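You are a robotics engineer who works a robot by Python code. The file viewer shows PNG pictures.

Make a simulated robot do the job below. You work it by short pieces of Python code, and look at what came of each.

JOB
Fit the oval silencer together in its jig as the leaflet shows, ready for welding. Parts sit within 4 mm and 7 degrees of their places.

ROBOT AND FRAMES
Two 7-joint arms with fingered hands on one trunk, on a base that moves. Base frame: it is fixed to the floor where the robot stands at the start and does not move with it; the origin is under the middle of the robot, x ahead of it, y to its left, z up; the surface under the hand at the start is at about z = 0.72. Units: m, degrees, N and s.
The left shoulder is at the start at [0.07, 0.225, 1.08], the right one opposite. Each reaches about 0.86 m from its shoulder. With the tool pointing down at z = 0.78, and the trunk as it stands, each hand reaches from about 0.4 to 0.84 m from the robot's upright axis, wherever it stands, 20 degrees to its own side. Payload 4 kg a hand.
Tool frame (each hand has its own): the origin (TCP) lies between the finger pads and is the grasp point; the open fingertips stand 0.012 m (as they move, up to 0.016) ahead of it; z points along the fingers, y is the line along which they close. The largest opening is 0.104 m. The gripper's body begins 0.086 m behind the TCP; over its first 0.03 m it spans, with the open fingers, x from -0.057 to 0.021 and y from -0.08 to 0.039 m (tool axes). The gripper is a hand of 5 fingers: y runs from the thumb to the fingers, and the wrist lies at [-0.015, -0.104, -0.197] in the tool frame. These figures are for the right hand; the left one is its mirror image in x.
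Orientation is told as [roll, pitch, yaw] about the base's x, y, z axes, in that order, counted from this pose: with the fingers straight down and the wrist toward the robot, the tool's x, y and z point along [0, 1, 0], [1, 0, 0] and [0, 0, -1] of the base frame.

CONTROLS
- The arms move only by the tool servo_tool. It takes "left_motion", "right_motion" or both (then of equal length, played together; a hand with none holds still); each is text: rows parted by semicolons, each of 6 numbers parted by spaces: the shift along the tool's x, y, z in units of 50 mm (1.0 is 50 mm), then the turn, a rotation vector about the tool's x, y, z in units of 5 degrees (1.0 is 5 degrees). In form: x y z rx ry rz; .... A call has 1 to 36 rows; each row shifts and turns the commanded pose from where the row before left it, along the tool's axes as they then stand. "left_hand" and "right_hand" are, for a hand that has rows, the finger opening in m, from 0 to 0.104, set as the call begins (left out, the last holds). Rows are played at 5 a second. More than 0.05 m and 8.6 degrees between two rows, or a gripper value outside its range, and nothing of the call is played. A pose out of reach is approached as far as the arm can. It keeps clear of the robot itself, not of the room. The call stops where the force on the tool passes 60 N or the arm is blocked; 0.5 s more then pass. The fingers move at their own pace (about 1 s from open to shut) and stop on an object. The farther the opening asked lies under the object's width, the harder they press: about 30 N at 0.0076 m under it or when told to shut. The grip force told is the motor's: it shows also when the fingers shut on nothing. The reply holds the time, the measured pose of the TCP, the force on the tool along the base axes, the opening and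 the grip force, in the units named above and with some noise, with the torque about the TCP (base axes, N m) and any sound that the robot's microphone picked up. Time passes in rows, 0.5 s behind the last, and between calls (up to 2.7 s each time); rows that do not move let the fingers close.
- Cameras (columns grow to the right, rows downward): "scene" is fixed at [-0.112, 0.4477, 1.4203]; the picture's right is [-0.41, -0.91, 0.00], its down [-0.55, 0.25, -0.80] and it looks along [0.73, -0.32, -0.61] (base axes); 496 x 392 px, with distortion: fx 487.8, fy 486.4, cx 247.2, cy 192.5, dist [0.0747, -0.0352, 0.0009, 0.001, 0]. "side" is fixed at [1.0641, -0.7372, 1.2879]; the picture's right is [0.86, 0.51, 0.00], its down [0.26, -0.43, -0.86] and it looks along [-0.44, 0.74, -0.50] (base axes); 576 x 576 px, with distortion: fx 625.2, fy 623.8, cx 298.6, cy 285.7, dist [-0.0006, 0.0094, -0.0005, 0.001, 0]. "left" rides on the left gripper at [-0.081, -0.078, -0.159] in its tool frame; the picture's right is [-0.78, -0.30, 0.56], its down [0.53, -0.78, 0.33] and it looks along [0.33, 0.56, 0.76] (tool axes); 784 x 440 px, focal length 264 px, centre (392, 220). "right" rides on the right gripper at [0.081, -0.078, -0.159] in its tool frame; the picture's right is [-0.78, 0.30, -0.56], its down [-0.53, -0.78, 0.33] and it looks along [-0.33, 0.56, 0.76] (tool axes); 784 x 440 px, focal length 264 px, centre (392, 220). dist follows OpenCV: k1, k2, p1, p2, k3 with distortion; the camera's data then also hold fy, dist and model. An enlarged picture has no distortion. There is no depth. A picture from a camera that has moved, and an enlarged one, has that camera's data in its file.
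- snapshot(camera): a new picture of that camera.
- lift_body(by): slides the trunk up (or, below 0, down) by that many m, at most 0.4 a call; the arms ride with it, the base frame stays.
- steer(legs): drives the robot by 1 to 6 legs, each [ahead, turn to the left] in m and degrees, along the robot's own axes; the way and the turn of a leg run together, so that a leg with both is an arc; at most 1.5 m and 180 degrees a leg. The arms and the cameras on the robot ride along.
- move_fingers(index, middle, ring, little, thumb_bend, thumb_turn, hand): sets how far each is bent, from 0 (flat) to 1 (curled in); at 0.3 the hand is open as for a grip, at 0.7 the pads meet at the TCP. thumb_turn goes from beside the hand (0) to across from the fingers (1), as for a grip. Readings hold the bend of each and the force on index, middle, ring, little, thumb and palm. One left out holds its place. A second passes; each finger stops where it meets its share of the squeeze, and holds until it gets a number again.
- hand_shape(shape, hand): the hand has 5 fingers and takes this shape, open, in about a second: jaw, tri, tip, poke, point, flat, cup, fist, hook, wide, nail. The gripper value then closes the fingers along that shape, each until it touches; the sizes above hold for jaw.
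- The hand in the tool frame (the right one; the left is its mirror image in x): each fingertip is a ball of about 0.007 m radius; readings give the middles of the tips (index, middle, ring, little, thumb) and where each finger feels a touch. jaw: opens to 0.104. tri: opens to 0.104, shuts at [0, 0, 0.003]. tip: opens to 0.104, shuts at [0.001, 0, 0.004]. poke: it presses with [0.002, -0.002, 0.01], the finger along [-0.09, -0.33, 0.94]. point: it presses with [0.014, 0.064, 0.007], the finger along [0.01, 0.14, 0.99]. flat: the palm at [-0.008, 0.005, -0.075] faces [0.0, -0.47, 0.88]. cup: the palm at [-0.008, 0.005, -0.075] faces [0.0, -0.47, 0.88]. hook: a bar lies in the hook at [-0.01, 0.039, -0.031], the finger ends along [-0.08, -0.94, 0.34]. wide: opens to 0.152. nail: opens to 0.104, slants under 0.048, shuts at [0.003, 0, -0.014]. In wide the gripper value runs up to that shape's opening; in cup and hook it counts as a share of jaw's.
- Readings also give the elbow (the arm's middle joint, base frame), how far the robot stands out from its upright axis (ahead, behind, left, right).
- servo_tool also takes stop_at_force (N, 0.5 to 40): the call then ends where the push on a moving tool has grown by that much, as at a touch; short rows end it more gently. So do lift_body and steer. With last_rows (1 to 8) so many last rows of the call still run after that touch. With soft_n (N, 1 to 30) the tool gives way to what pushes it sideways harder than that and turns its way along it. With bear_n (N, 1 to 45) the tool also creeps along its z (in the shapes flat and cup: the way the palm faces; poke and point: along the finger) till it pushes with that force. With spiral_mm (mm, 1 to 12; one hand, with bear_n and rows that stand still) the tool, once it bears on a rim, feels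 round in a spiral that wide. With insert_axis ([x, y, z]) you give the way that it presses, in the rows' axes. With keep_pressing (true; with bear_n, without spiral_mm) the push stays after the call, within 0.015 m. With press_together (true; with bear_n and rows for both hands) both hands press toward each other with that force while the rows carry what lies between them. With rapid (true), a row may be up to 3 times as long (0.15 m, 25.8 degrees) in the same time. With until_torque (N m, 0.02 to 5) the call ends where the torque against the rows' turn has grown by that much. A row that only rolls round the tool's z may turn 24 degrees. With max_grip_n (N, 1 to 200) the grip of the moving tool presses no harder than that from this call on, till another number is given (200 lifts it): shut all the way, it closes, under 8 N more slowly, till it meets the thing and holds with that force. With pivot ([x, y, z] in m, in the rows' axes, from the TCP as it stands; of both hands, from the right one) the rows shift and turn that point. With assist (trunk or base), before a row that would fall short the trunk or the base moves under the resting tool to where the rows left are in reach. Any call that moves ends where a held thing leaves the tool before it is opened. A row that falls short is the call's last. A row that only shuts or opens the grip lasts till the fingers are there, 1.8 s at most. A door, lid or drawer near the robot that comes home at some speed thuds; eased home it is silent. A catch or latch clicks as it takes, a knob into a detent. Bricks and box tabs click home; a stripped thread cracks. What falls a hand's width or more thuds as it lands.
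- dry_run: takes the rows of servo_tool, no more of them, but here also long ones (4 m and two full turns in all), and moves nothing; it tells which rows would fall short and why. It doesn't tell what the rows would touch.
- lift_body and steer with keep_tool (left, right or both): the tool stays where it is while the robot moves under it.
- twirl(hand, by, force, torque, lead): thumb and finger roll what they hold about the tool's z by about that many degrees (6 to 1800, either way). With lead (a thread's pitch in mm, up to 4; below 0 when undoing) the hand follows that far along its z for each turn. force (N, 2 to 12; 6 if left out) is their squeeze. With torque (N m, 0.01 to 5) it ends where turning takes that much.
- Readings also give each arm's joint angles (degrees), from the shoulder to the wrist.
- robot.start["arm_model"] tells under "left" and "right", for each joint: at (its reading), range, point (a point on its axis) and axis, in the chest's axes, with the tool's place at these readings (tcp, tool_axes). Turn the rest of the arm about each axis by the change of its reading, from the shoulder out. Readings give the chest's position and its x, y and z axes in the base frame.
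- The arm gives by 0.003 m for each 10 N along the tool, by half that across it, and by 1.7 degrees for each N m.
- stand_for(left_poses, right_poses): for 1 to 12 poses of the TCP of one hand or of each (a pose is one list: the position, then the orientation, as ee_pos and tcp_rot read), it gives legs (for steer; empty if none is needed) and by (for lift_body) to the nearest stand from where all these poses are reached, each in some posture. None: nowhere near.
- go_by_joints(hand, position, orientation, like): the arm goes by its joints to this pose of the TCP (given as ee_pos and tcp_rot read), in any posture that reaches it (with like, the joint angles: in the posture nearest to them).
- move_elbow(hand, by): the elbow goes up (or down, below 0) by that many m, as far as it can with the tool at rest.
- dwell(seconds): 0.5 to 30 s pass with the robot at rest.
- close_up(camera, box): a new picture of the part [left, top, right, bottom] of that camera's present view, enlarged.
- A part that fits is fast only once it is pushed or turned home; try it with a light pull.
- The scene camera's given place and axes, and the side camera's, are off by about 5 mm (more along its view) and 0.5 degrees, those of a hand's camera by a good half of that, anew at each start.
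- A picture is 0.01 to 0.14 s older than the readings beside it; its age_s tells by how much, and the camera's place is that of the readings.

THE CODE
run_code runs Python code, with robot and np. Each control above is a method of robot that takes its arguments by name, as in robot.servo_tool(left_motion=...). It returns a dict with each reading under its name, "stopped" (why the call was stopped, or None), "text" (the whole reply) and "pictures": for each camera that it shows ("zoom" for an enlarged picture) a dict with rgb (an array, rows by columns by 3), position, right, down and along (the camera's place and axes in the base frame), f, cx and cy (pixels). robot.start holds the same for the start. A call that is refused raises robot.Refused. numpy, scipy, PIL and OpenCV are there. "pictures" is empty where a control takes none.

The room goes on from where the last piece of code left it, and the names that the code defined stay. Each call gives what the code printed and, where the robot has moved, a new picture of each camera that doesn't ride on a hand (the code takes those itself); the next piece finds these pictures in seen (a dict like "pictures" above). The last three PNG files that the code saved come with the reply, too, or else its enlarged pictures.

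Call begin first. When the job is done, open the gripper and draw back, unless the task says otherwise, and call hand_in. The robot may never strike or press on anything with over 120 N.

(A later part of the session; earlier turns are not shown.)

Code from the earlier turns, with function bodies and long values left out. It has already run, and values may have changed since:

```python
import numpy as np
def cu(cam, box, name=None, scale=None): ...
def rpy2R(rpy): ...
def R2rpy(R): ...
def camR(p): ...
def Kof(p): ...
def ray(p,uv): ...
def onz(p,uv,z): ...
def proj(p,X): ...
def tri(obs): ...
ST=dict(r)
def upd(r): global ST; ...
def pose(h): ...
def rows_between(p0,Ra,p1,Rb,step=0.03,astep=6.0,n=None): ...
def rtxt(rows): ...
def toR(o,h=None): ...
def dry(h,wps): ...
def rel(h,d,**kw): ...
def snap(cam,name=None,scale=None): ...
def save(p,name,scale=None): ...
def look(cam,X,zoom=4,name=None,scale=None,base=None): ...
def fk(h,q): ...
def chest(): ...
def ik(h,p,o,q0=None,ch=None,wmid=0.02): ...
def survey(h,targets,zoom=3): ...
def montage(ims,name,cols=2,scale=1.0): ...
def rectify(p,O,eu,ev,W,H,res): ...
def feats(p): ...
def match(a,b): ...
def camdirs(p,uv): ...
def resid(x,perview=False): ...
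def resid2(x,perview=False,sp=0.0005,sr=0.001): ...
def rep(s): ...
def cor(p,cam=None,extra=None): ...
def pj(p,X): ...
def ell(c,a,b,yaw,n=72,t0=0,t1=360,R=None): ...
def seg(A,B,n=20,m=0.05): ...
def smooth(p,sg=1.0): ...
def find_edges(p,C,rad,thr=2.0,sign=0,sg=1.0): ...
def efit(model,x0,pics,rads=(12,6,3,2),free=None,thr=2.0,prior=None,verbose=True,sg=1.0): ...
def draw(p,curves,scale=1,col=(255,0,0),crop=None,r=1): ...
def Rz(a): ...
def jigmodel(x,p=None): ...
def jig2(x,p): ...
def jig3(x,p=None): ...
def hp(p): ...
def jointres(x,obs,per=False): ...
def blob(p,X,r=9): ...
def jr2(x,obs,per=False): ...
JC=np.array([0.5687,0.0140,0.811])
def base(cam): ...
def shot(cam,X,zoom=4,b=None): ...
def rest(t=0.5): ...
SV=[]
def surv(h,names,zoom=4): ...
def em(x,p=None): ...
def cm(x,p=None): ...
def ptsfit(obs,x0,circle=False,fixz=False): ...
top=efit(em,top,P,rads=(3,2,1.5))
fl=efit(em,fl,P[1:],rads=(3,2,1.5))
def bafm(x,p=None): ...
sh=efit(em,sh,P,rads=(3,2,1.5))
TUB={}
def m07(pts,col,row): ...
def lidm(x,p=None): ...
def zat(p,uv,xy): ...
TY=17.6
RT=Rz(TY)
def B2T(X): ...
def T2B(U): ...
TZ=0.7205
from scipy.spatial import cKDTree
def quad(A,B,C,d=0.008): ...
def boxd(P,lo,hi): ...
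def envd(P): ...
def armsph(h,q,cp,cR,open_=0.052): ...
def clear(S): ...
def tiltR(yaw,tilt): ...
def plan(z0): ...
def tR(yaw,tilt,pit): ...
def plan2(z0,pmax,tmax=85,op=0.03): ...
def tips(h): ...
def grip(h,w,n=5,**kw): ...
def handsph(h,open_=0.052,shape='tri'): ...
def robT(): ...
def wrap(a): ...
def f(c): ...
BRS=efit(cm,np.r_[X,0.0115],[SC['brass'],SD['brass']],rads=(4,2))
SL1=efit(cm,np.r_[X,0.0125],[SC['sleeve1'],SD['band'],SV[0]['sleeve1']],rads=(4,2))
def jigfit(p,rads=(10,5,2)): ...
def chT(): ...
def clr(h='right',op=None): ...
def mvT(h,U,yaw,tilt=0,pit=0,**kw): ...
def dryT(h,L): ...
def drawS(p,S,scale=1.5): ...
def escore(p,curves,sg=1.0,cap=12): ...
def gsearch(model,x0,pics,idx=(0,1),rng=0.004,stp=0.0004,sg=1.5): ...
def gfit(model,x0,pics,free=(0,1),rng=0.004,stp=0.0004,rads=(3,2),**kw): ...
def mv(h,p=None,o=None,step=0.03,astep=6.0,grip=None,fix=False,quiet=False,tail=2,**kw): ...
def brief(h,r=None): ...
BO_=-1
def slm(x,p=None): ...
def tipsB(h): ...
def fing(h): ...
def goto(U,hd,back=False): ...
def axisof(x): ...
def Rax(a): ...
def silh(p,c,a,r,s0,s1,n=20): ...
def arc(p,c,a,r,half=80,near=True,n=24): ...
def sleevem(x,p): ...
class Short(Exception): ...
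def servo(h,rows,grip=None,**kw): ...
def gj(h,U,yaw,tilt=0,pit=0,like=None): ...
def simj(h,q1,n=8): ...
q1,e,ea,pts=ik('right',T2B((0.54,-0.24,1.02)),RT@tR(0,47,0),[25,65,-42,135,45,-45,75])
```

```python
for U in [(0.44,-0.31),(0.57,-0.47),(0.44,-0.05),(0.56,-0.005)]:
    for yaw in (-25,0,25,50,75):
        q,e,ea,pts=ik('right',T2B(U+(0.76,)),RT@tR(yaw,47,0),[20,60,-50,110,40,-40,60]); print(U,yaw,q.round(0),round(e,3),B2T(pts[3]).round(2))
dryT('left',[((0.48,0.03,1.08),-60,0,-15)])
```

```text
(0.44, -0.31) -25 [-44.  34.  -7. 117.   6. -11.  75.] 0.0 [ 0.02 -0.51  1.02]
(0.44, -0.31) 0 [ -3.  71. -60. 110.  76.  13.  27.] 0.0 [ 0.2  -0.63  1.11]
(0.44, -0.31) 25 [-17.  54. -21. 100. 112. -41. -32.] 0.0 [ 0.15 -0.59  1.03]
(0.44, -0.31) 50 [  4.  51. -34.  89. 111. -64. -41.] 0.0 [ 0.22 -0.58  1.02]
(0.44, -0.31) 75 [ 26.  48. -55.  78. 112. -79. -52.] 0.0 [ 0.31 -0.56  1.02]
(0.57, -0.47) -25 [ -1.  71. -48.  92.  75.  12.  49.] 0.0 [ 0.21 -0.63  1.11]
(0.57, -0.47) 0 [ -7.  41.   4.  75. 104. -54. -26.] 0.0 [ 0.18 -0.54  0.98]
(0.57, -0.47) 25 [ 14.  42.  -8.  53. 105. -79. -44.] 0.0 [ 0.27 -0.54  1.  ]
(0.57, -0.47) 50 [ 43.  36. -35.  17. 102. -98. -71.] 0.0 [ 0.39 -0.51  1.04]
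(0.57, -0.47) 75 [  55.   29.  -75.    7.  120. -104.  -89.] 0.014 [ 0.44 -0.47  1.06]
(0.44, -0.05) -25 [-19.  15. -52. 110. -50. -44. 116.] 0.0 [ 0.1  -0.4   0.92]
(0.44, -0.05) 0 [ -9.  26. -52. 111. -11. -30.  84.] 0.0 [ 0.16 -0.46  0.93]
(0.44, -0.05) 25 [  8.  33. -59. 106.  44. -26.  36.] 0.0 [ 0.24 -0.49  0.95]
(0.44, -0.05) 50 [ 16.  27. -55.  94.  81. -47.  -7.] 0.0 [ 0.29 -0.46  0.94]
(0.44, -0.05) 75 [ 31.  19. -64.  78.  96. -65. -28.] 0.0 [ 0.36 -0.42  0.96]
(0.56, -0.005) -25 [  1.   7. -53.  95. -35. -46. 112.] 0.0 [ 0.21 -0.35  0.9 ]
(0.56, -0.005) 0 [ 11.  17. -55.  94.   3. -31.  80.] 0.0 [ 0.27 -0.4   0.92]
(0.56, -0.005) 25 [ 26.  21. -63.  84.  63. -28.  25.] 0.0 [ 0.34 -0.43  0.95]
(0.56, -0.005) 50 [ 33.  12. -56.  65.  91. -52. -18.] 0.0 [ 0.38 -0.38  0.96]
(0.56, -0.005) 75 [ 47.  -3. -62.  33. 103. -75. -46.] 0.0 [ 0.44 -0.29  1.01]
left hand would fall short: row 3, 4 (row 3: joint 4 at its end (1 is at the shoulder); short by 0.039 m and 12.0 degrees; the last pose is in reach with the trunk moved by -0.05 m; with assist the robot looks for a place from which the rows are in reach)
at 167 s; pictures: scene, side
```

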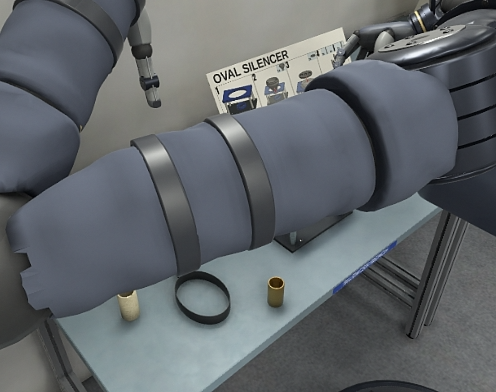

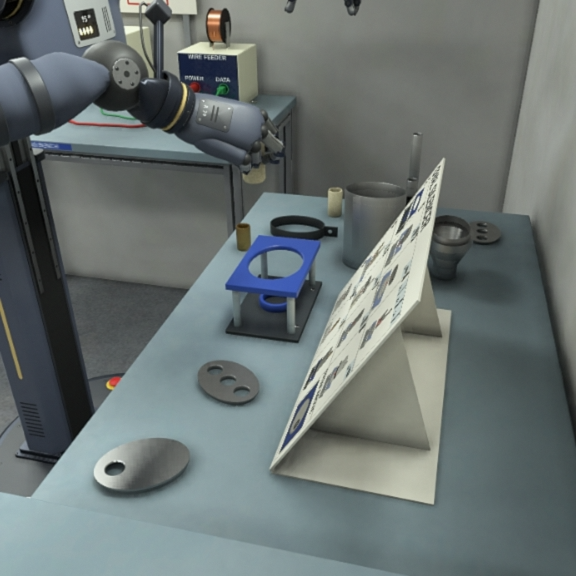

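```python
dryT('right',[((0.52,-0.26,0.98),30,47),((0.45,-0.32,0.86),30,47),((0.44,-0.32,0.755),30,47)])
mvT('right',(0.52,-0.26,0.98),30,47,step=0.02); clr()
mvT('right',(0.45,-0.32,0.87),30,47,step=0.02); clr()
mvT('right',(0.44,-0.32,0.79),30,47,step=0.02); clr()
dryT('left',[((0.52,0.0,0.98),-70,0,0)])
mvT('left',(0.52,0.0,0.98),-70,0,0); clr('left')
t,R=pose('right'); bl=base('left')
P=[shot('side',t,6),shot('right',t,3),shot('left',t,6,bl)]
x0=np.r_[t+[0,0,0.02],0,0,0.0155,0.0128,0.06]
x=efit(sleevem,x0,P,rads=(12,6,3,2),free=[0,1,2,3,4]); print(x,B2T(x[:3]))
montage([draw(p,sleevem(x,p)) for p in P]+[bl],'a.png')
```

```text
every row is in reach
right t=168.4 pos=[0.5745, -0.0903, 0.9801] rot=[47.4, -0.3, 47.9] F=[0.02, -0.08, 0.28] T=[-0.01, 0.0, 0.0] w=0.0246 g=11.9
  T [ 0.5203 -0.2598  0.9801] elbow [ 0.25 -0.62  1.11] q [ 18.  68. -31. 119. 109. -47.   8.] {'leaf': (0.172, 11), 'wall': (0.4, 11), 'nb': (0.269, 24), 'nbstuff': (0.276, 24), 'table': (0.243, 1)}
right t=170.7 pos=[0.5243, -0.1694, 0.8705] rot=[46.5, 0.5, 47.9] F=[-0.03, -0.57, 0.14] T=[0.0, 0.02, -0.03] w=0.0239 g=12.3
  T [ 0.4485 -0.32    0.8705] elbow [ 0.19 -0.64  1.13] q [-12.  75. -24. 114. 126. -38. -27.] {'leaf': (0.18, 11), 'wall': (0.471, 11), 'nb': (0.211, 33), 'nbstuff': (0.254, 31), 'table': (0.133, 1)}
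right t=172.1 pos=[0.517, -0.1714, 0.7892] rot=[47.3, 0.2, 47.4] F=[-0.16, -0.01, -0.27] T=[-0.02, -0.01, -0.03] w=0.0234 g=11.7
  T [ 0.441  -0.3197  0.7892] elbow [ 0.18 -0.61  1.07] q [-11.  63. -29. 102. 122. -40. -36.] {'leaf': (0.149, 11), 'wall': (0.481, 11), 'nb': (0.161, 32), 'nbstuff': (0.229, 31), 'table': (0.052, 1)}
every row is in reach
left t=175.1 pos=[0.4936, 0.1562, 0.9791] rot=[0.0, -0.2, -52.6] F=[0.39, -0.39, -0.43] T=[0.03, 0.01, -0.02] w=0.1038 g=0.0
  T [ 0.5177 -0.0004  0.9791] elbow [0.37 0.37 1.09] q [ 48.  50. -53. 129.  73. -70.  -3.] {'leaf': (0.2, 1), 'wall': (0.42, 11), 'nb': (0.642, 0), 'nbstuff': (0.729, 0), 'table': (0.247, 4)}
 pic 0 inl 8/112 med 0.55; pic 1 inl 37/112 med 0.75; pic 2 inl 71/112 med 0.31;
[ 0.5209 -0.1747  0.8101  5.8696 -4.2459  0.0155  0.0128  0.06  ] [ 0.4437 -0.324   0.8101]
at 175 s; pictures: scene, side, a.png
```

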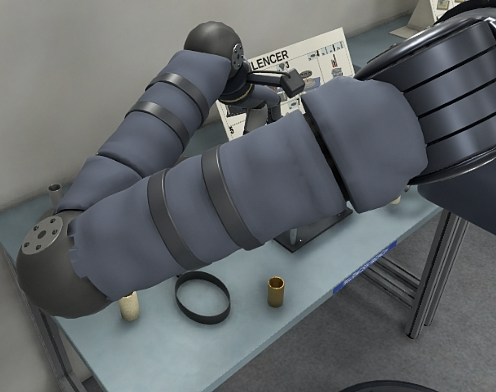

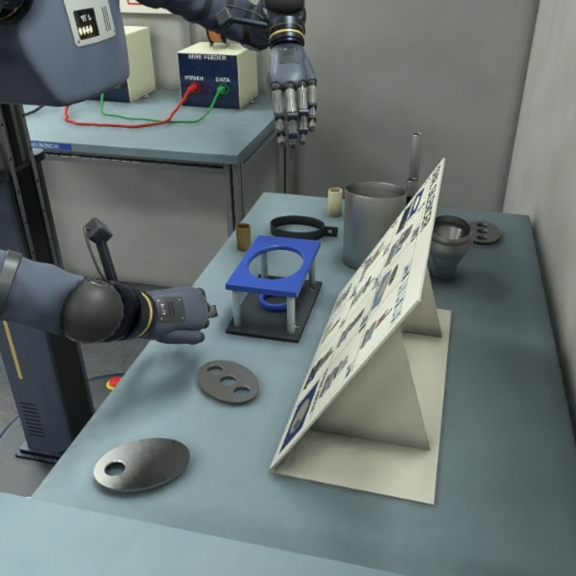

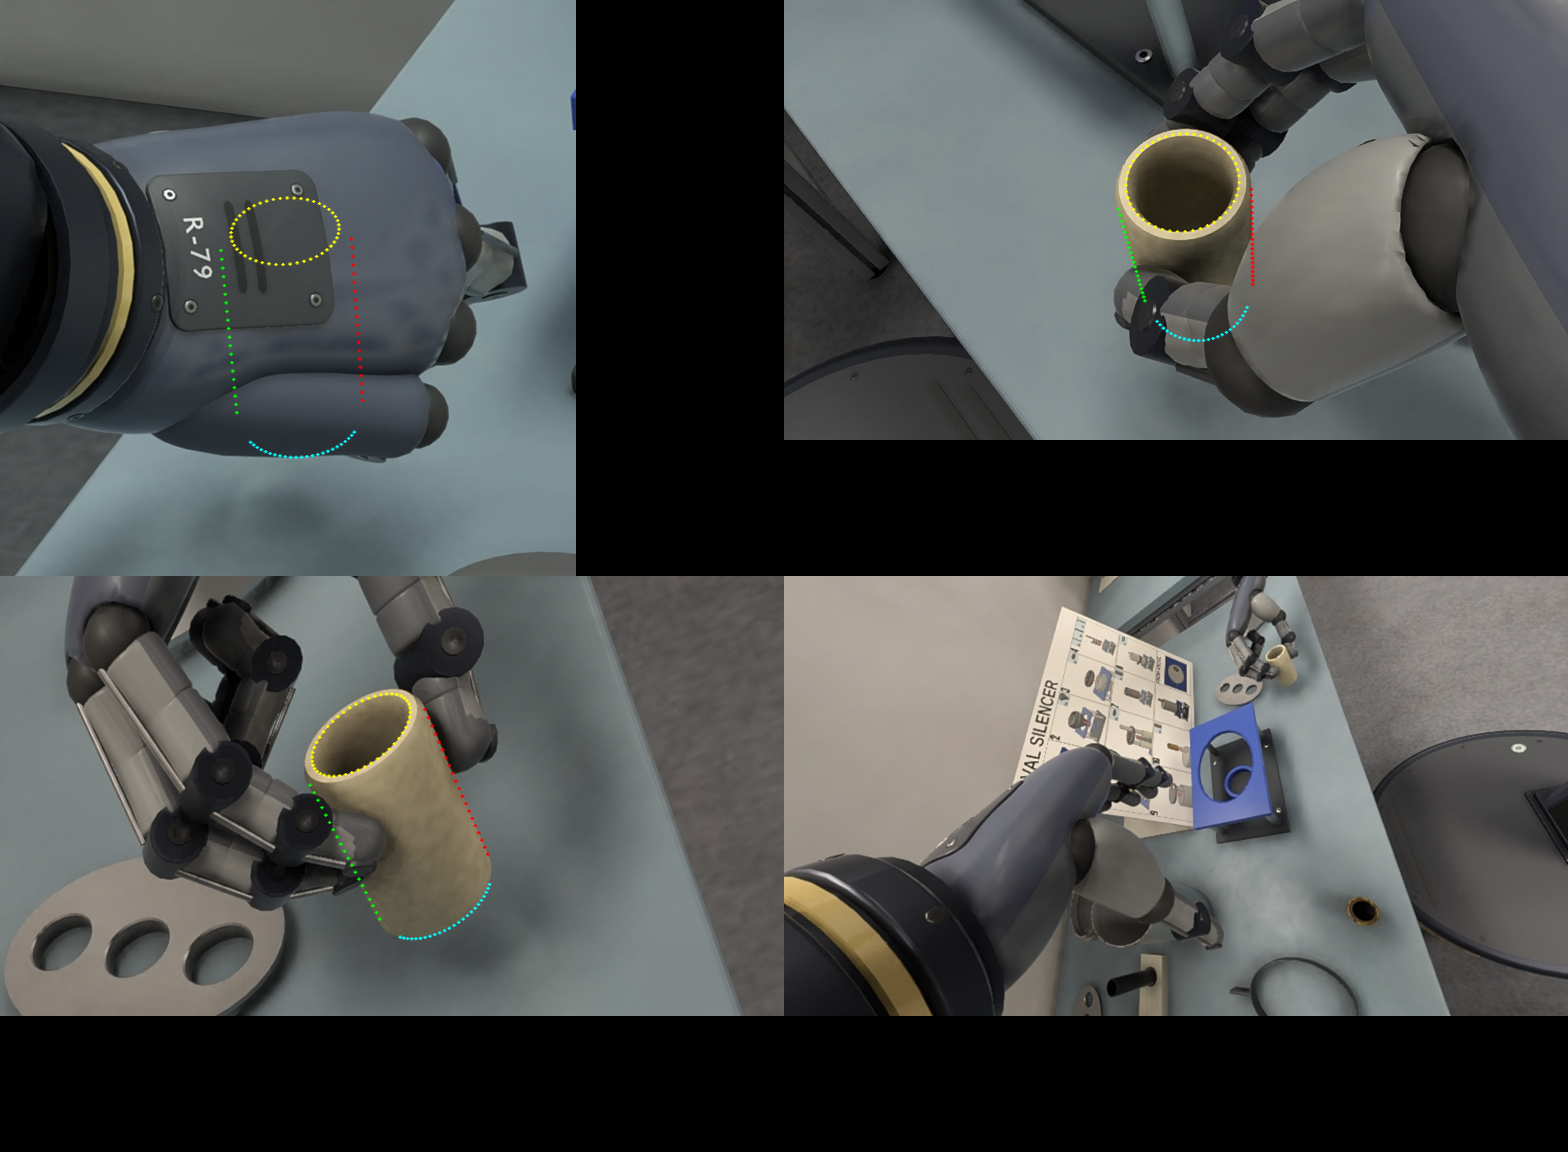

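```python
def rot_about(h,dR,c,shift=(0,0,0),**kw):
    t,R=pose(h); return mv(h,c+dR@(t-c)+np.array(shift),dR@R,**kw)
a=axisof(x); rot_about('right',Rax(a).T,pose('right')[0])
rel('right',(0,0,-0.022),step=0.008)
def down(h,d,F=3,step=0.002,**kw):
    t,R=pose(h); rows=rows_between(t,R,t+[0,0,-d],R,step)
    for i in range(0,len(rows),36):
        r=servo(h,rows[i:i+36],stop_at_force=F,**kw)
        if r['stopped']: break
    brief(h,r); return r
down('right',0.015,2.5); rest(); brief('right')
save(shot('left',pose('right')[0],6),'a.png')
```

```text
right t=175.9 pos=[0.5169, -0.1722, 0.79] rot=[40.2, -0.9, 47.5] F=[-0.33, 0.72, -0.02] T=[0.01, -0.03, 0.0] w=0.0244 g=12.1
right t=177.0 pos=[0.5171, -0.1725, 0.7674] rot=[40.3, -1.0, 47.5] F=[-0.15, 0.15, -0.67] T=[-0.01, -0.01, 0.02] w=0.0244 g=12.6
right t=178.8 pos=[0.5158, -0.172, 0.7595] rot=[40.2, -1.0, 47.5] F=[-0.6, -0.7, 1.2] T=[0.01, -0.01, 0.01] w=0.0247 g=12.0 STOPPED: stopped in row 6 (right hand): the force on the tool changed by as much as was asked; the commanded pose now lies on the row's line, as far along as the tool got | stopped in row 6 (right hand): the force on the tool changed by as much as was asked; the commanded pose now lies on the row's line, as far along as the tool got
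right t=179.3 pos=[0.5158, -0.1721, 0.7594] rot=[40.2, -1.0, 47.5] F=[-0.22, -0.75, 0.78] T=[0.05, 0.01, 0.01] w=0.0247 g=12.1
at 179 s; pictures: scene, side, a.png
```

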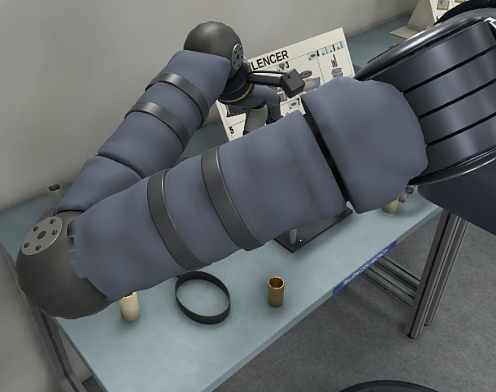

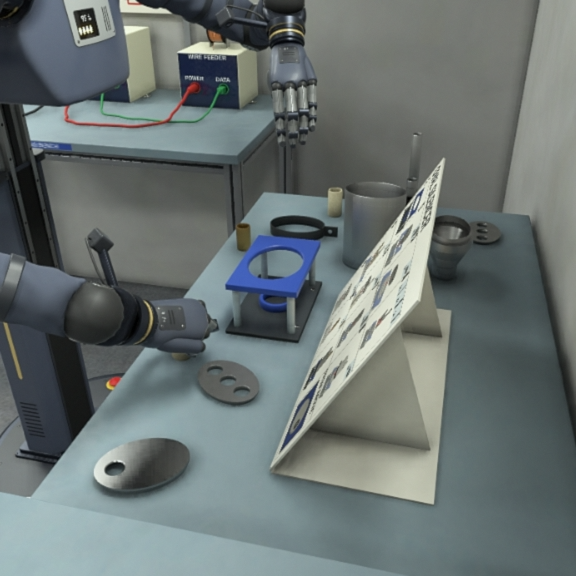

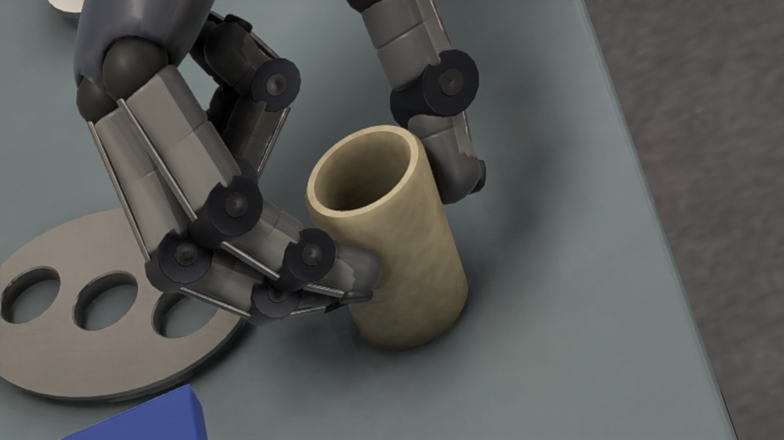

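```python
grip('right',0.04,4); grip('right',0.06,3)
t,R=pose('right'); mv('right',t-0.045*R[:,2]+[0,0,0.005],step=0.01)
mvT('right',(0.50,-0.33,0.90),25,10); clr()
mvT('right',(0.53,-0.27,0.90),0,0,fix=True); clr()
upd(robot.hand_shape(shape='tri',hand='left')); 
mvT('left',(0.52,0.0,0.93),-50,0,0,grip=0.06,fix=True); clr('left')
bl=base('left'); br=base('right'); montage([bl,br,draw(shot('left',pose('right')[0],6,bl),[tipsB('right')],r=2),draw(shot('right',pose('left')[0],5,br),[tipsB('left')],r=2),draw(shot('left',pose('left')[0],3,bl),[tipsB('left')],r=2),draw(shot('right',pose('right')[0],3,br),[tipsB('right')],r=2)],'a.png')
```

```text
right t=183.7 pos=[0.5383, -0.1899, 0.8003] rot=[40.2, -1.0, 47.5] F=[-0.3, -0.01, 0.44] T=[0.0, -0.02, 0.02] w=0.0580 g=0.0
right t=185.4 pos=[0.5771, -0.1628, 0.8996] rot=[9.8, 0.1, 42.6] F=[0.15, -0.19, -0.08] T=[-0.03, 0.0, 0.0] w=0.0580 g=0.0
  T [ 0.5009 -0.3297  0.8996] elbow [ 0.22 -0.64  1.15] q [  3.  76. -29. 134.  51. -45.  34.] {'leaf': (0.164, 1), 'wall': (0.443, 8), 'nb': (0.302, 28), 'nbstuff': (0.316, 24), 'table': (0.167, 1)}
right t=188.4 pos=[0.5863, -0.097, 0.8995] rot=[-0.2, -0.1, 17.4] F=[0.07, -0.19, 0.47] T=[0.0, 0.01, 0.01] w=0.0580 g=0.3
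  T [ 0.5295 -0.2697  0.8995] elbow [ 0.28 -0.54  1.  ] q [ 16.  43. -41. 138.  14. -92.  56.] {'leaf': (0.14, 0), 'wall': (0.416, 7), 'nb': (0.199, 24), 'nbstuff': (0.256, 24), 'table': (0.169, 4)}
left t=192.1 pos=[0.4956, 0.1574, 0.9299] rot=[0.4, 0.4, -32.5] F=[-0.2, 0.06, -0.09] T=[-0.02, -0.04, -0.02] w=0.0584 g=0.0
  T [0.52   0.0002 0.9299] elbow [0.34 0.37 1.06] q [ 39.  49. -56. 133.  49. -70.  20.] {'leaf': (0.183, 1), 'wall': (0.42, 11), 'nb': (0.656, 0), 'nbstuff': (0.745, 7), 'table': (0.198, 0)}
at 192 s; pictures: scene, side, a.png
```

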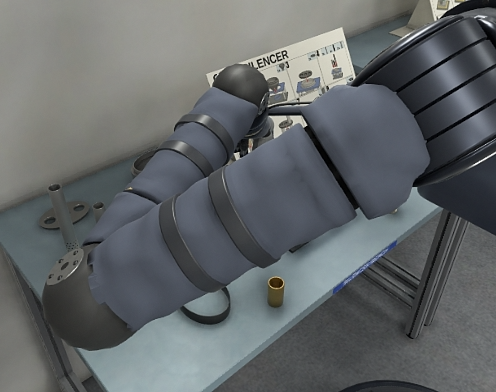

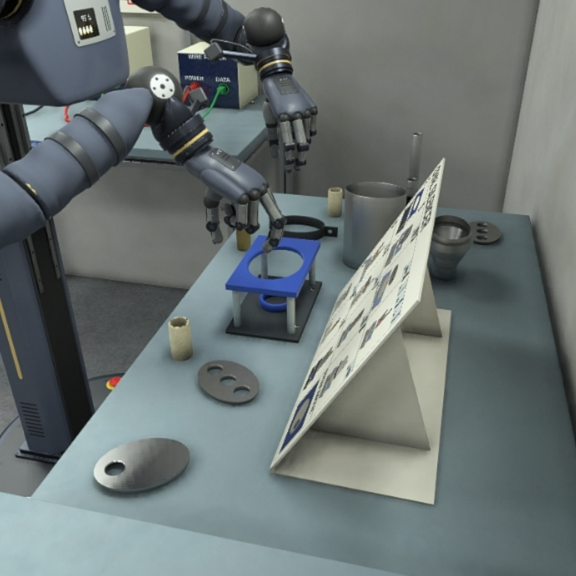

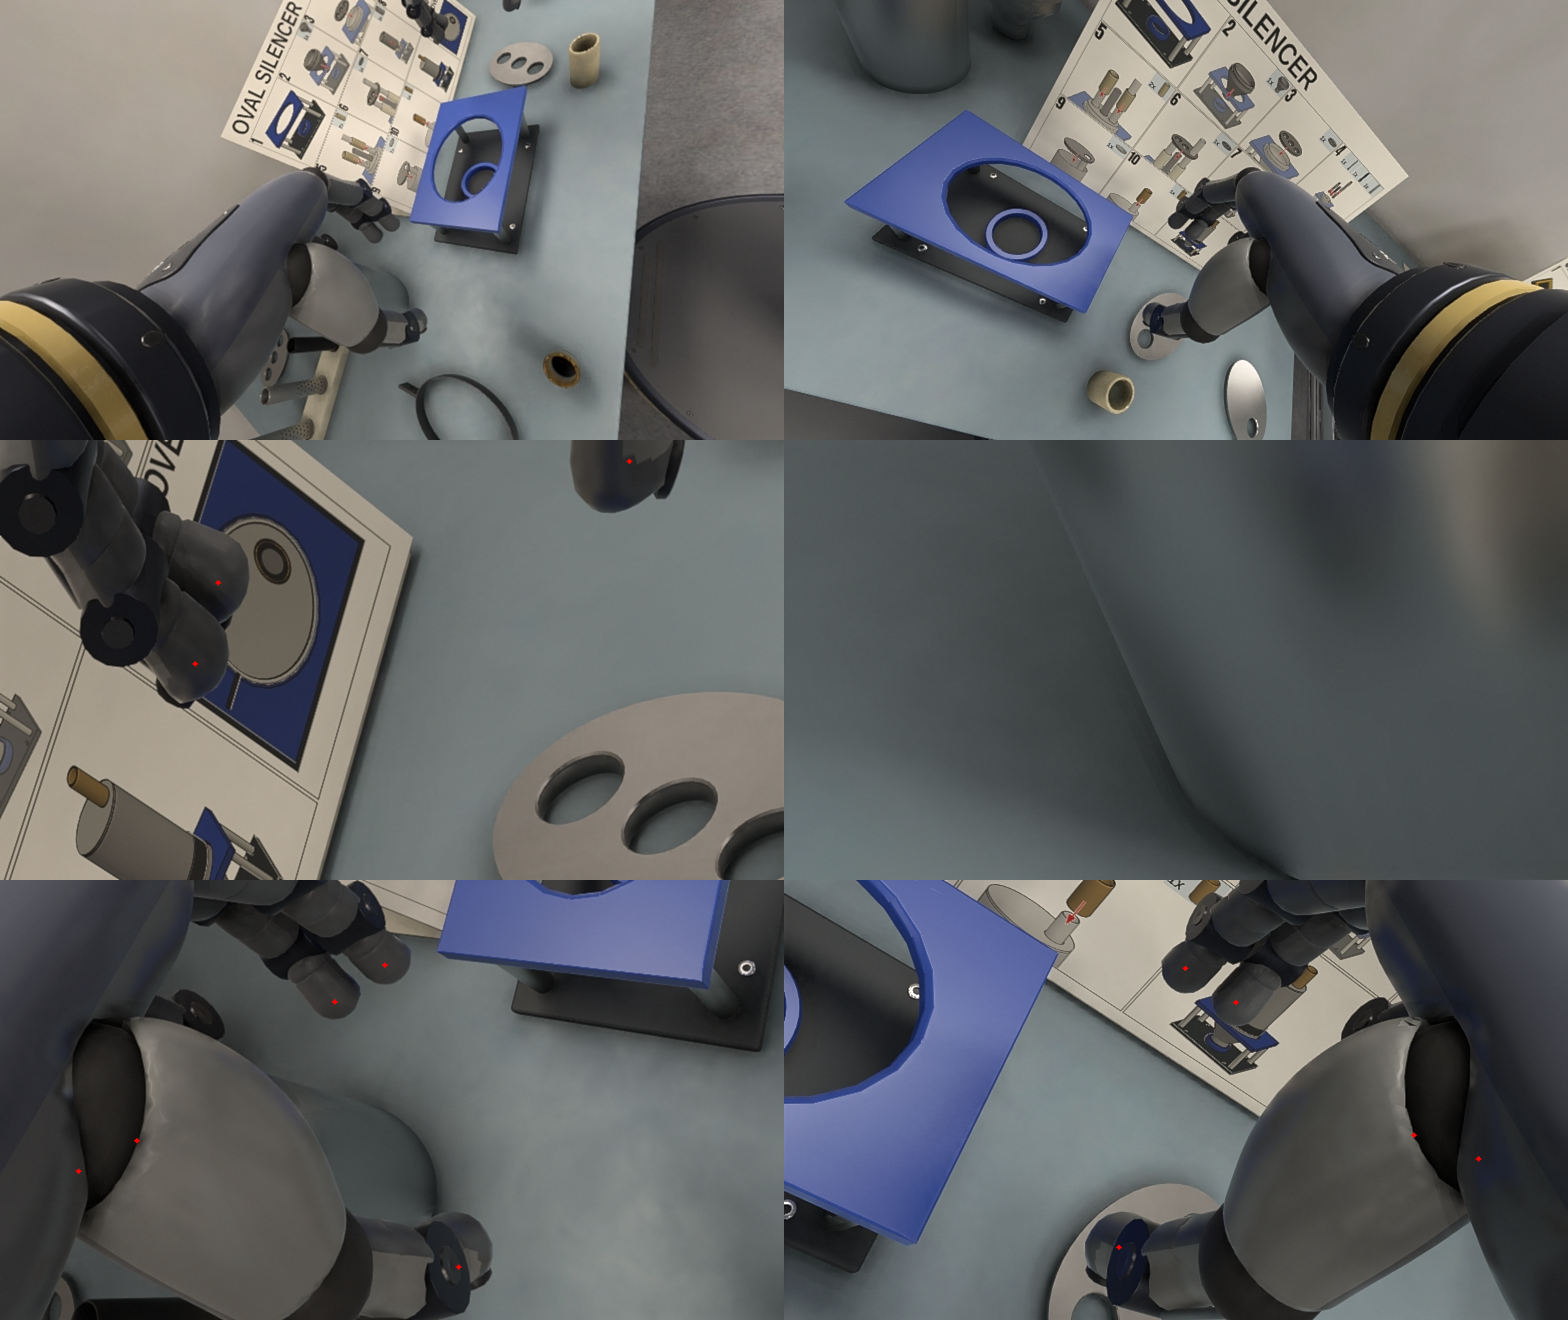

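```python
for h in ('left','right'):
    p=shot(h,JC,2.0); x,M=jigfit(p); print(h,'jig offset',x[:3]*1000,x[3])
def cylpts(c,a,b,yaw,z0,z1):
    return np.concatenate([ell((c[0],c[1],z),a,b,yaw,40) for z in np.arange(z0,z1+1e-6,(z1-z0)/max(1,int((z1-z0)/0.006)))])
OB={'shell':cylpts(B2T(sh[:3]),0.056,0.04,sh[5]-TY,TZ,0.87),'jig':quad((0.49,-0.249,0.811),(0.602,-0.249,0.811),(0.49,-0.069,0.811))[0],'sleeve1':cylpts(B2T(SL1[:3]),0.0155,0.0155,0,TZ,0.781),'brass':cylpts(B2T(BRS[:3]),0.014,0.014,0,TZ,0.771),'sleeve2':cylpts((0.44,-0.32),0.0155,0.0155,0,TZ,0.781)}
for n in 'LMB': OB['tube'+n]=cylpts(B2T(TUB[n][:3]),0.0105,0.0105,0,TZ,TUB[n][2])
def clr(h='right',op=None,lim=0.07):
    op=op or ST[h+'_grip_width']/2
    S,t,R,pts=armsph(h,ST[h+'_joint angles'],*chT(),op); c=clear(S)
    for k,P in OB.items(): c[k]=cKDTree(P).query(S[:,:3])[0]-S[:,3]
    o='left' if h=='right' else 'right'; S2_,_,_,_=armsph(o,ST[o+'_joint angles'],*chT(),ST[o+'_grip_width']/2)
    c['other']=(np.linalg.norm(S[:,None,:3]-S2_[None,:,:3],axis=2)-S2_[None,:,3]).min(1)-S[:,3]
    print('  T',B2T(pose(h)[0]).round(4),'elbow',B2T(ST[h+'_elbow']).round(2),'q',np.round(ST[h+'_joint angles']).astype(int).tolist(),{k:(float(round(v.min(),3)),int(v.argmin())) for k,v in c.items() if v.min()<lim})
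mvT('right',(0.55,-0.40,0.93),40,0); clr()
CT=B2T(fl[:3]); CY=fl[5]-TY-90; print(CT,CY)
dryT('left',[((0.62,0.03,1.0),-10),((0.80,0.05,0.98),CY),((CT[0],CT[1],0.90),CY),((CT[0],CT[1],0.807),CY)])
mvT('left',(0.62,0.03,1.0),-10,grip=0.097); clr('left')
mvT('left',(0.80,0.06,0.98),CY); clr('left')
mvT('left',(CT[0],CT[1]+0.03,0.92),CY,step=0.02); clr('left')
b=base('left'); z=shot('left',fl[:3],3,b); montage([b,draw(z,em(top)+em(fl))],'a.png')
```

```text
pic 0 inl 95/100 med 0.13;
left jig offset [ 0.8557 -0.2911  0.    ] -0.13717611626290108
 pic 0 inl 92/100 med 0.15;
right jig offset [-0.0526  0.2148  0.    ] -0.011594697937204607
right t=194.0 pos=[0.6466, -0.2141, 0.9296] rot=[0.0, -0.4, 57.8] F=[-0.02, 0.0, 0.37] T=[0.02, -0.01, 0.01] w=0.0580 g=0.1
  T [ 0.5516 -0.3996  0.9296] elbow [ 0.23 -0.65  1.18] q [12, 82, -28, 122, 78, -44, -5] {}
[0.8195 0.0255 0.8095] 2.875524191502933
every row is in reach
left t=196.3 pos=[0.5831, 0.2172, 1.0001] rot=[-0.2, 0.0, 7.9] F=[0.04, 0.31, 0.17] T=[0.01, 0.02, 0.02] w=0.0965 g=0.1
  T [0.6215 0.0307 1.0001] elbow [0.4  0.32 1.06] q [49, 38, -49, 124, 38, -95, 51] {}
left t=198.3 pos=[0.7419, 0.2976, 0.9819] rot=[0.2, 0.0, 20.7] F=[0.44, 0.17, 0.17] T=[0.01, -0.04, 0.02] w=0.0965 g=0.0
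  T [0.7972 0.0593 0.9819] elbow [0.46 0.25 1.09] q [60, 25, -50, 82, 32, -82, 43] {}
left t=199.6 pos=[0.7654, 0.3018, 0.917] rot=[-0.1, 0.0, 20.1] F=[-0.23, 0.04, -0.25] T=[-0.01, 0.04, 0.0] w=0.0965 g=0.1
  T [0.8208 0.0562 0.917 ] elbow [0.46 0.23 1.07] q [57, 22, -53, 72, 30, -71, 41] {'shell': (0.044, 4)}
at 200 s; pictures: scene, side, a.png
```

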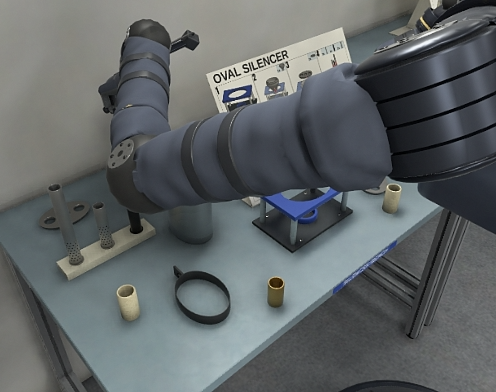

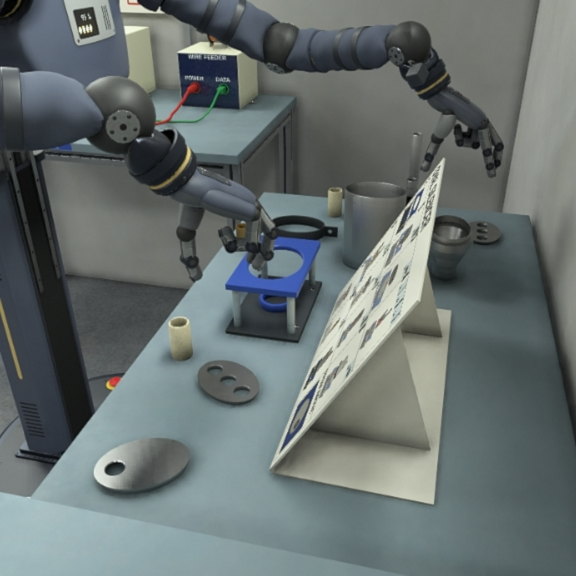

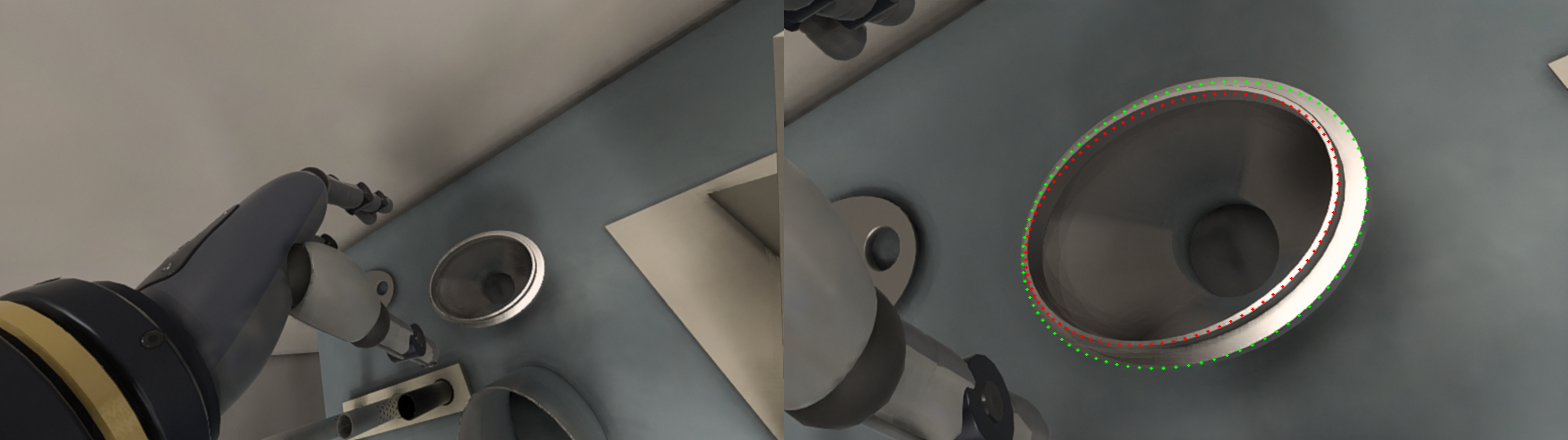

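```python
def poseR(x): return Rax(axisof(x))@Rz(x[5])
# cone: x=[lip top centre, tilt x, tilt y, yaw, lip inner a,b, lip outer a,b, flange a,b, lip height]
def conem(x,p):
    R=poseR(x); c=x[:3]; a=R[:,2]
    return [(ell(c,x[6],x[7],0,72,R=R),BO_),(ell(c,x[8],x[9],0,72,R=R),-BO_),(ell(c-a*x[12],x[10],x[11],0,72,R=R),-BO_)]
xc=np.r_[fl[:2],0.8185,0,0,fl[5],0.0510,0.0347,0.0528,0.0365,0.0585,0.0422,0.010]
xc=gsearch(conem,xc,[z],rng=0.003,stp=0.0005)
xc=efit(conem,xc,[z],rads=(3,2,1.5),free=[0,1,5,6,7,8,9,10,11]); print(xc,B2T(xc[:3]))
xc2=efit(conem,xc,[SV[2]['cone']],rads=(4,2,1.5),free=[0,1,5,6,7,8,9,10,11]); print(xc2)
o=[draw(z,conem(xc,z)),draw(SV[2]['cone'],conem(xc2,z))]
CT=B2T(xc[:3]); CY=xc[5]-TY-90
mvT('left',(CT[0],CT[1],0.86),CY,step=0.015,fix=True); clr('left')
b=base('left'); z=shot('left',xc[:3],2.5,b); x=gfit(conem,xc,[z],free=[0,1,5],rng=0.002); print(x[:6],B2T(x[:3]))
montage(o+[b,draw(z,conem(x,z))],'a.png')
```

```text
pic 0 inl 152/216 med 0.13;
[  0.7745   0.2727   0.8185   0.       0.     110.9289   0.0515   0.0355   0.0529   0.037    0.0594   0.0414   0.01  ] [0.8207 0.0257 0.8185]
 pic 0 inl 161/216 med 0.14;
[  0.7731   0.2721   0.8185   0.       0.     111.1127   0.0511   0.0352   0.0522   0.0397   0.0588   0.0429   0.01  ]
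left t=202.4 pos=[0.7738, 0.2739, 0.8591] rot=[-0.1, 0.3, 21.2] F=[0.3, -0.29, 0.09] T=[0.0, -0.01, -0.03] w=0.0965 g=0.0
  T [0.8204 0.0271 0.8591] elbow [0.46 0.21 1.05] q [54, 17, -55, 66, 24, -66, 45] {'leaf': (0.038, 14), 'shell': (0.018, 5)}
 pic 0 inl 91/216 med 0.28;
[  0.7745   0.2707   0.8185   0.       0.     111.7877] [0.8201 0.0239 0.8185]
at 202 s; pictures: scene, side, a.png
```

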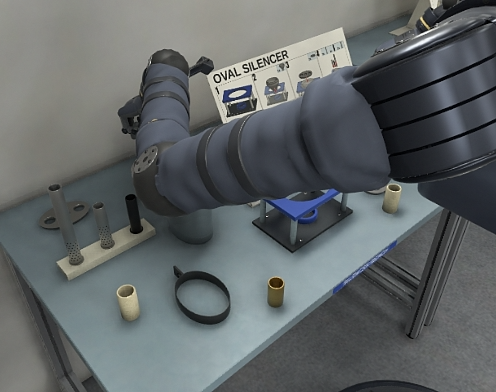

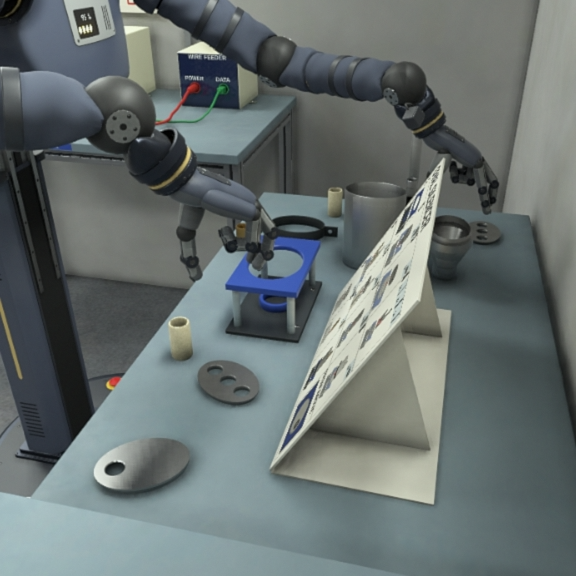

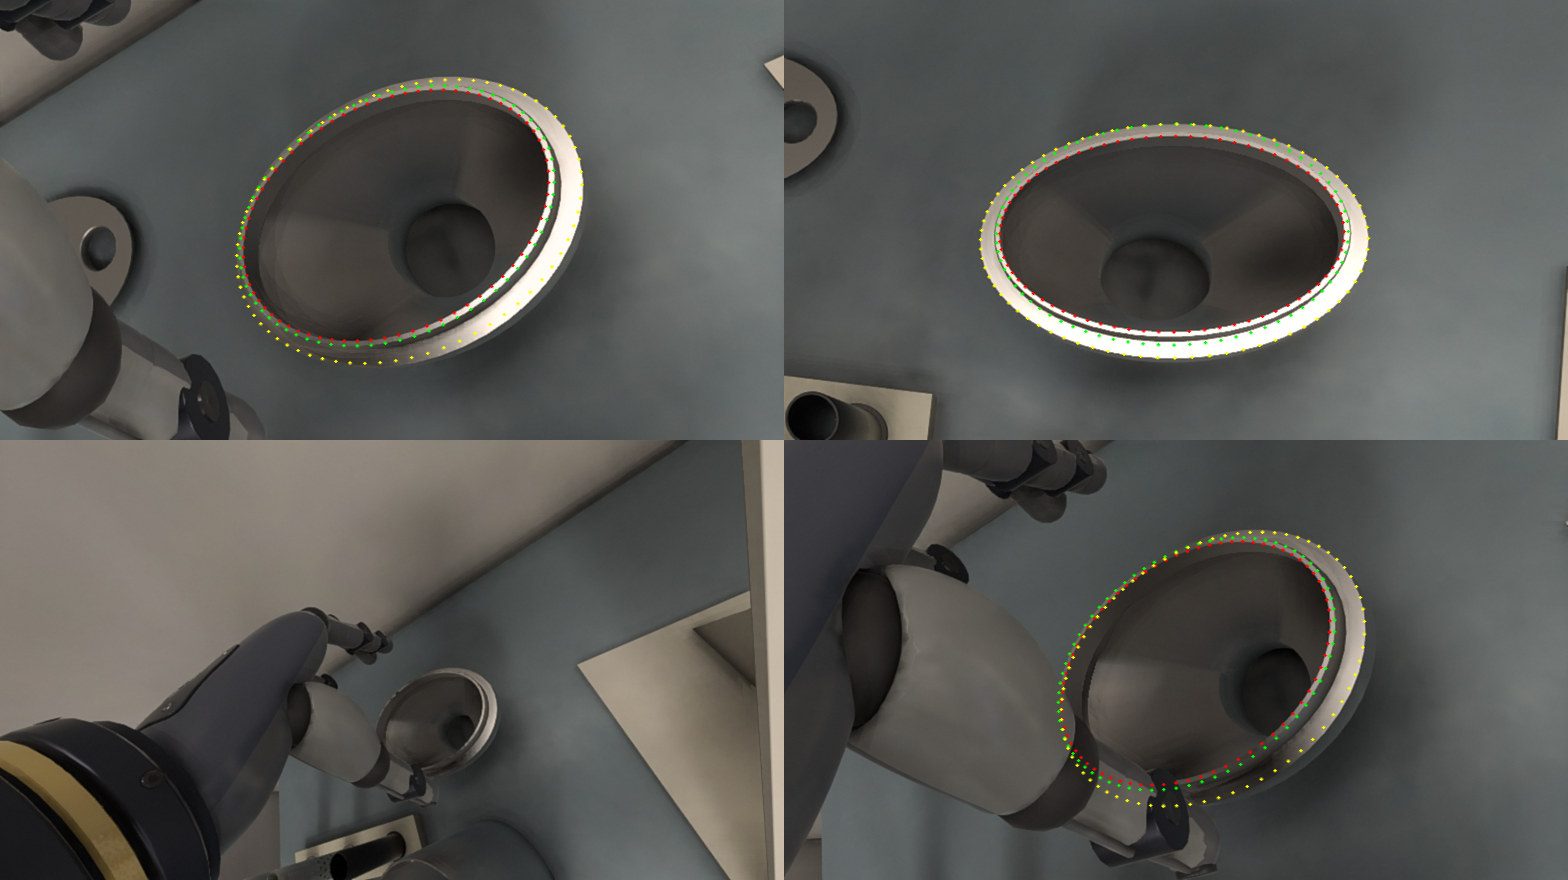

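```python
xc[10:12]=0.059,0.043; xc[6:10]=0.0513,0.0353,0.0529,0.0370
r=mvT('left',(0.8203,0.025,0.8075),3.4,step=0.005,stop_at_force=3); clr('left'); fing('left')
if not r['stopped']: mvT('left',(0.8203,0.025,0.8075),3.4,fix=True)
b=base('left'); z=shot('left',xc[:3],2.0,b); s_=shot('side',xc[:3]+[0,0,0.02],5)
montage([draw(z,conem(xc,z)+[tipsB('left')]),draw(s_,[tipsB('left')],r=2)],'a.png')
```

```text
left t=205.2 pos=[0.776, 0.27, 0.807] rot=[-0.1, -0.2, 20.9] F=[0.36, -0.04, -0.44] T=[0.01, 0.0, -0.02] w=0.0965 g=0.1
  T [0.8213 0.0227 0.807 ] elbow [0.45 0.19 1.04] q [51, 14, -56, 58, 22, -58, 45] {'leaf': (0.019, 14), 'shell': (0.015, 5)}
  ff [0.0, 0.1, 0.1, 0.0, 0.1, 0.0] tips [[-0.0085, 0.0554, 0.0037], [0.0088, 0.0553, 0.0038], [0.0, -0.0554, 0.0035]] []
left t=207.6 pos=[0.7757, 0.2723, 0.8078] rot=[-0.1, -0.2, 21.4] F=[0.21, -0.08, 0.01] T=[0.0, 0.0, -0.01] w=0.0965 g=0.0
at 208 s; pictures: scene, side, a.png
```

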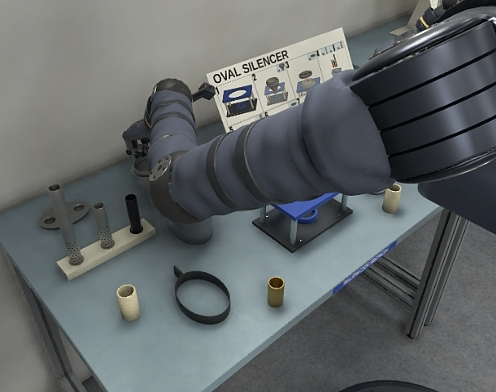

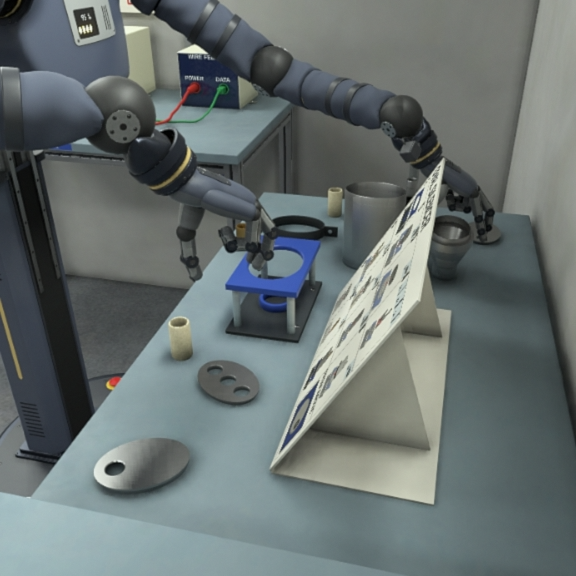

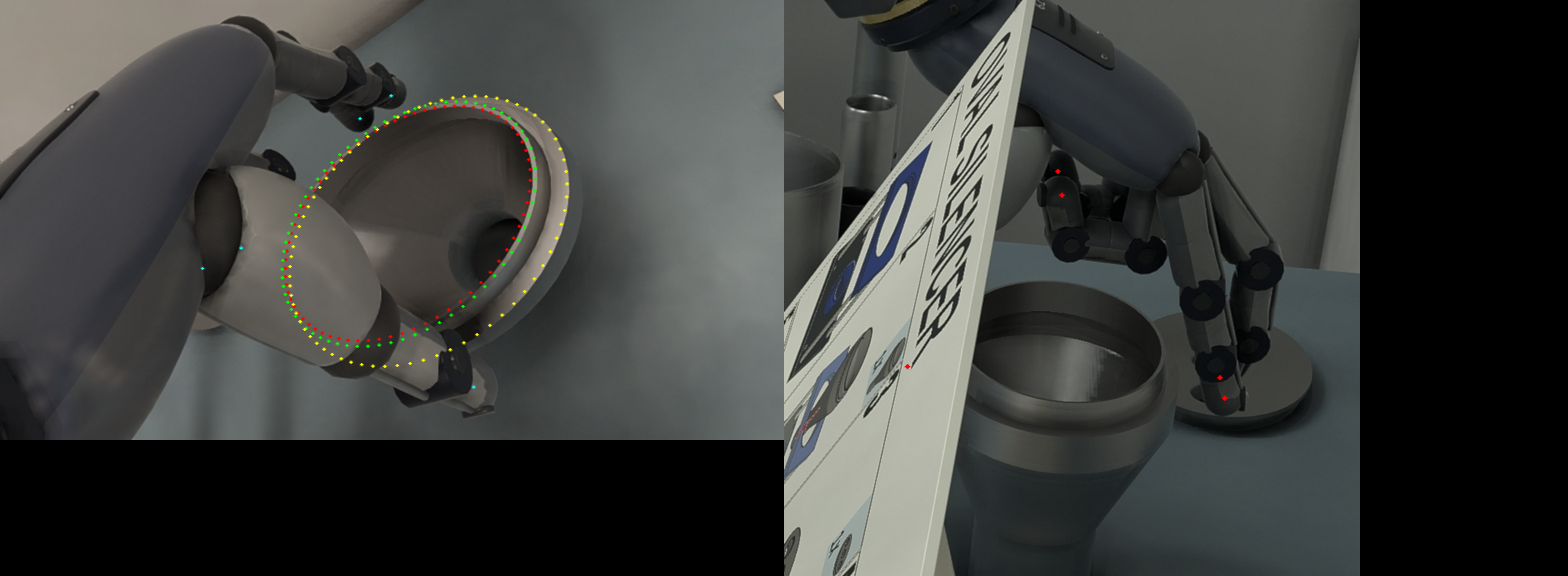

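```python
rel('left',T2B((-0.001,0,0)),quiet=True)
grip('left',0.07,8,max_grip_n=25); brief('left'); fing('left')
rel('left',(0,0,0.012),step=0.004); fing('left')
b=base('left'); z=shot('left',xc[:3]+[0,0,0.012],2.0,b); s_=shot('side',xc[:3]+[0,0,0.0],5)
x=xc.copy(); x[2]+=0.012
montage([draw(z,conem(x,z)),draw(s_,conem(x,z)+[ell(x[:3]-[0,0,0.098],0.021,0.021,0)])],'a.png')
```

```text
left t=210.7 pos=[0.7741, 0.2714, 0.8081] rot=[-0.1, -0.2, 21.4] F=[-0.85, -0.53, 0.09] T=[-0.05, 0.0, -0.02] w=0.0855 g=25.0
  ff [11.0, 10.9, 0.1, 0.0, 23.0, 0.1] tips [[-0.009, 0.0479, 0.006], [0.0092, 0.0485, 0.0039], [0.0, -0.046, 0.0043]] [('left_touch', [[-0.0077, 0.0444, 0.0031], [0.0084, 0.0441, 0.0032], None, None, [0.0005, -0.0422, 0.0012]])]
left t=211.8 pos=[0.7744, 0.274, 0.8195] rot=[0.0, -0.2, 21.4] F=[-0.13, -0.38, -3.3] T=[0.0, 0.02, -0.01] w=0.0855 g=25.4
  ff [11.2, 11.5, 0.1, 0.0, 22.6, 0.0] tips [[-0.009, 0.0479, 0.006], [0.0092, 0.0485, 0.0039], [0.0, -0.046, 0.0043]] [('left_touch', [[-0.0079, 0.044, 0.0034], [0.0096, 0.0438, 0.0041], None, None, [-0.0005, -0.0403, 0.0015]])]
at 212 s; pictures: scene, side, a.png
```

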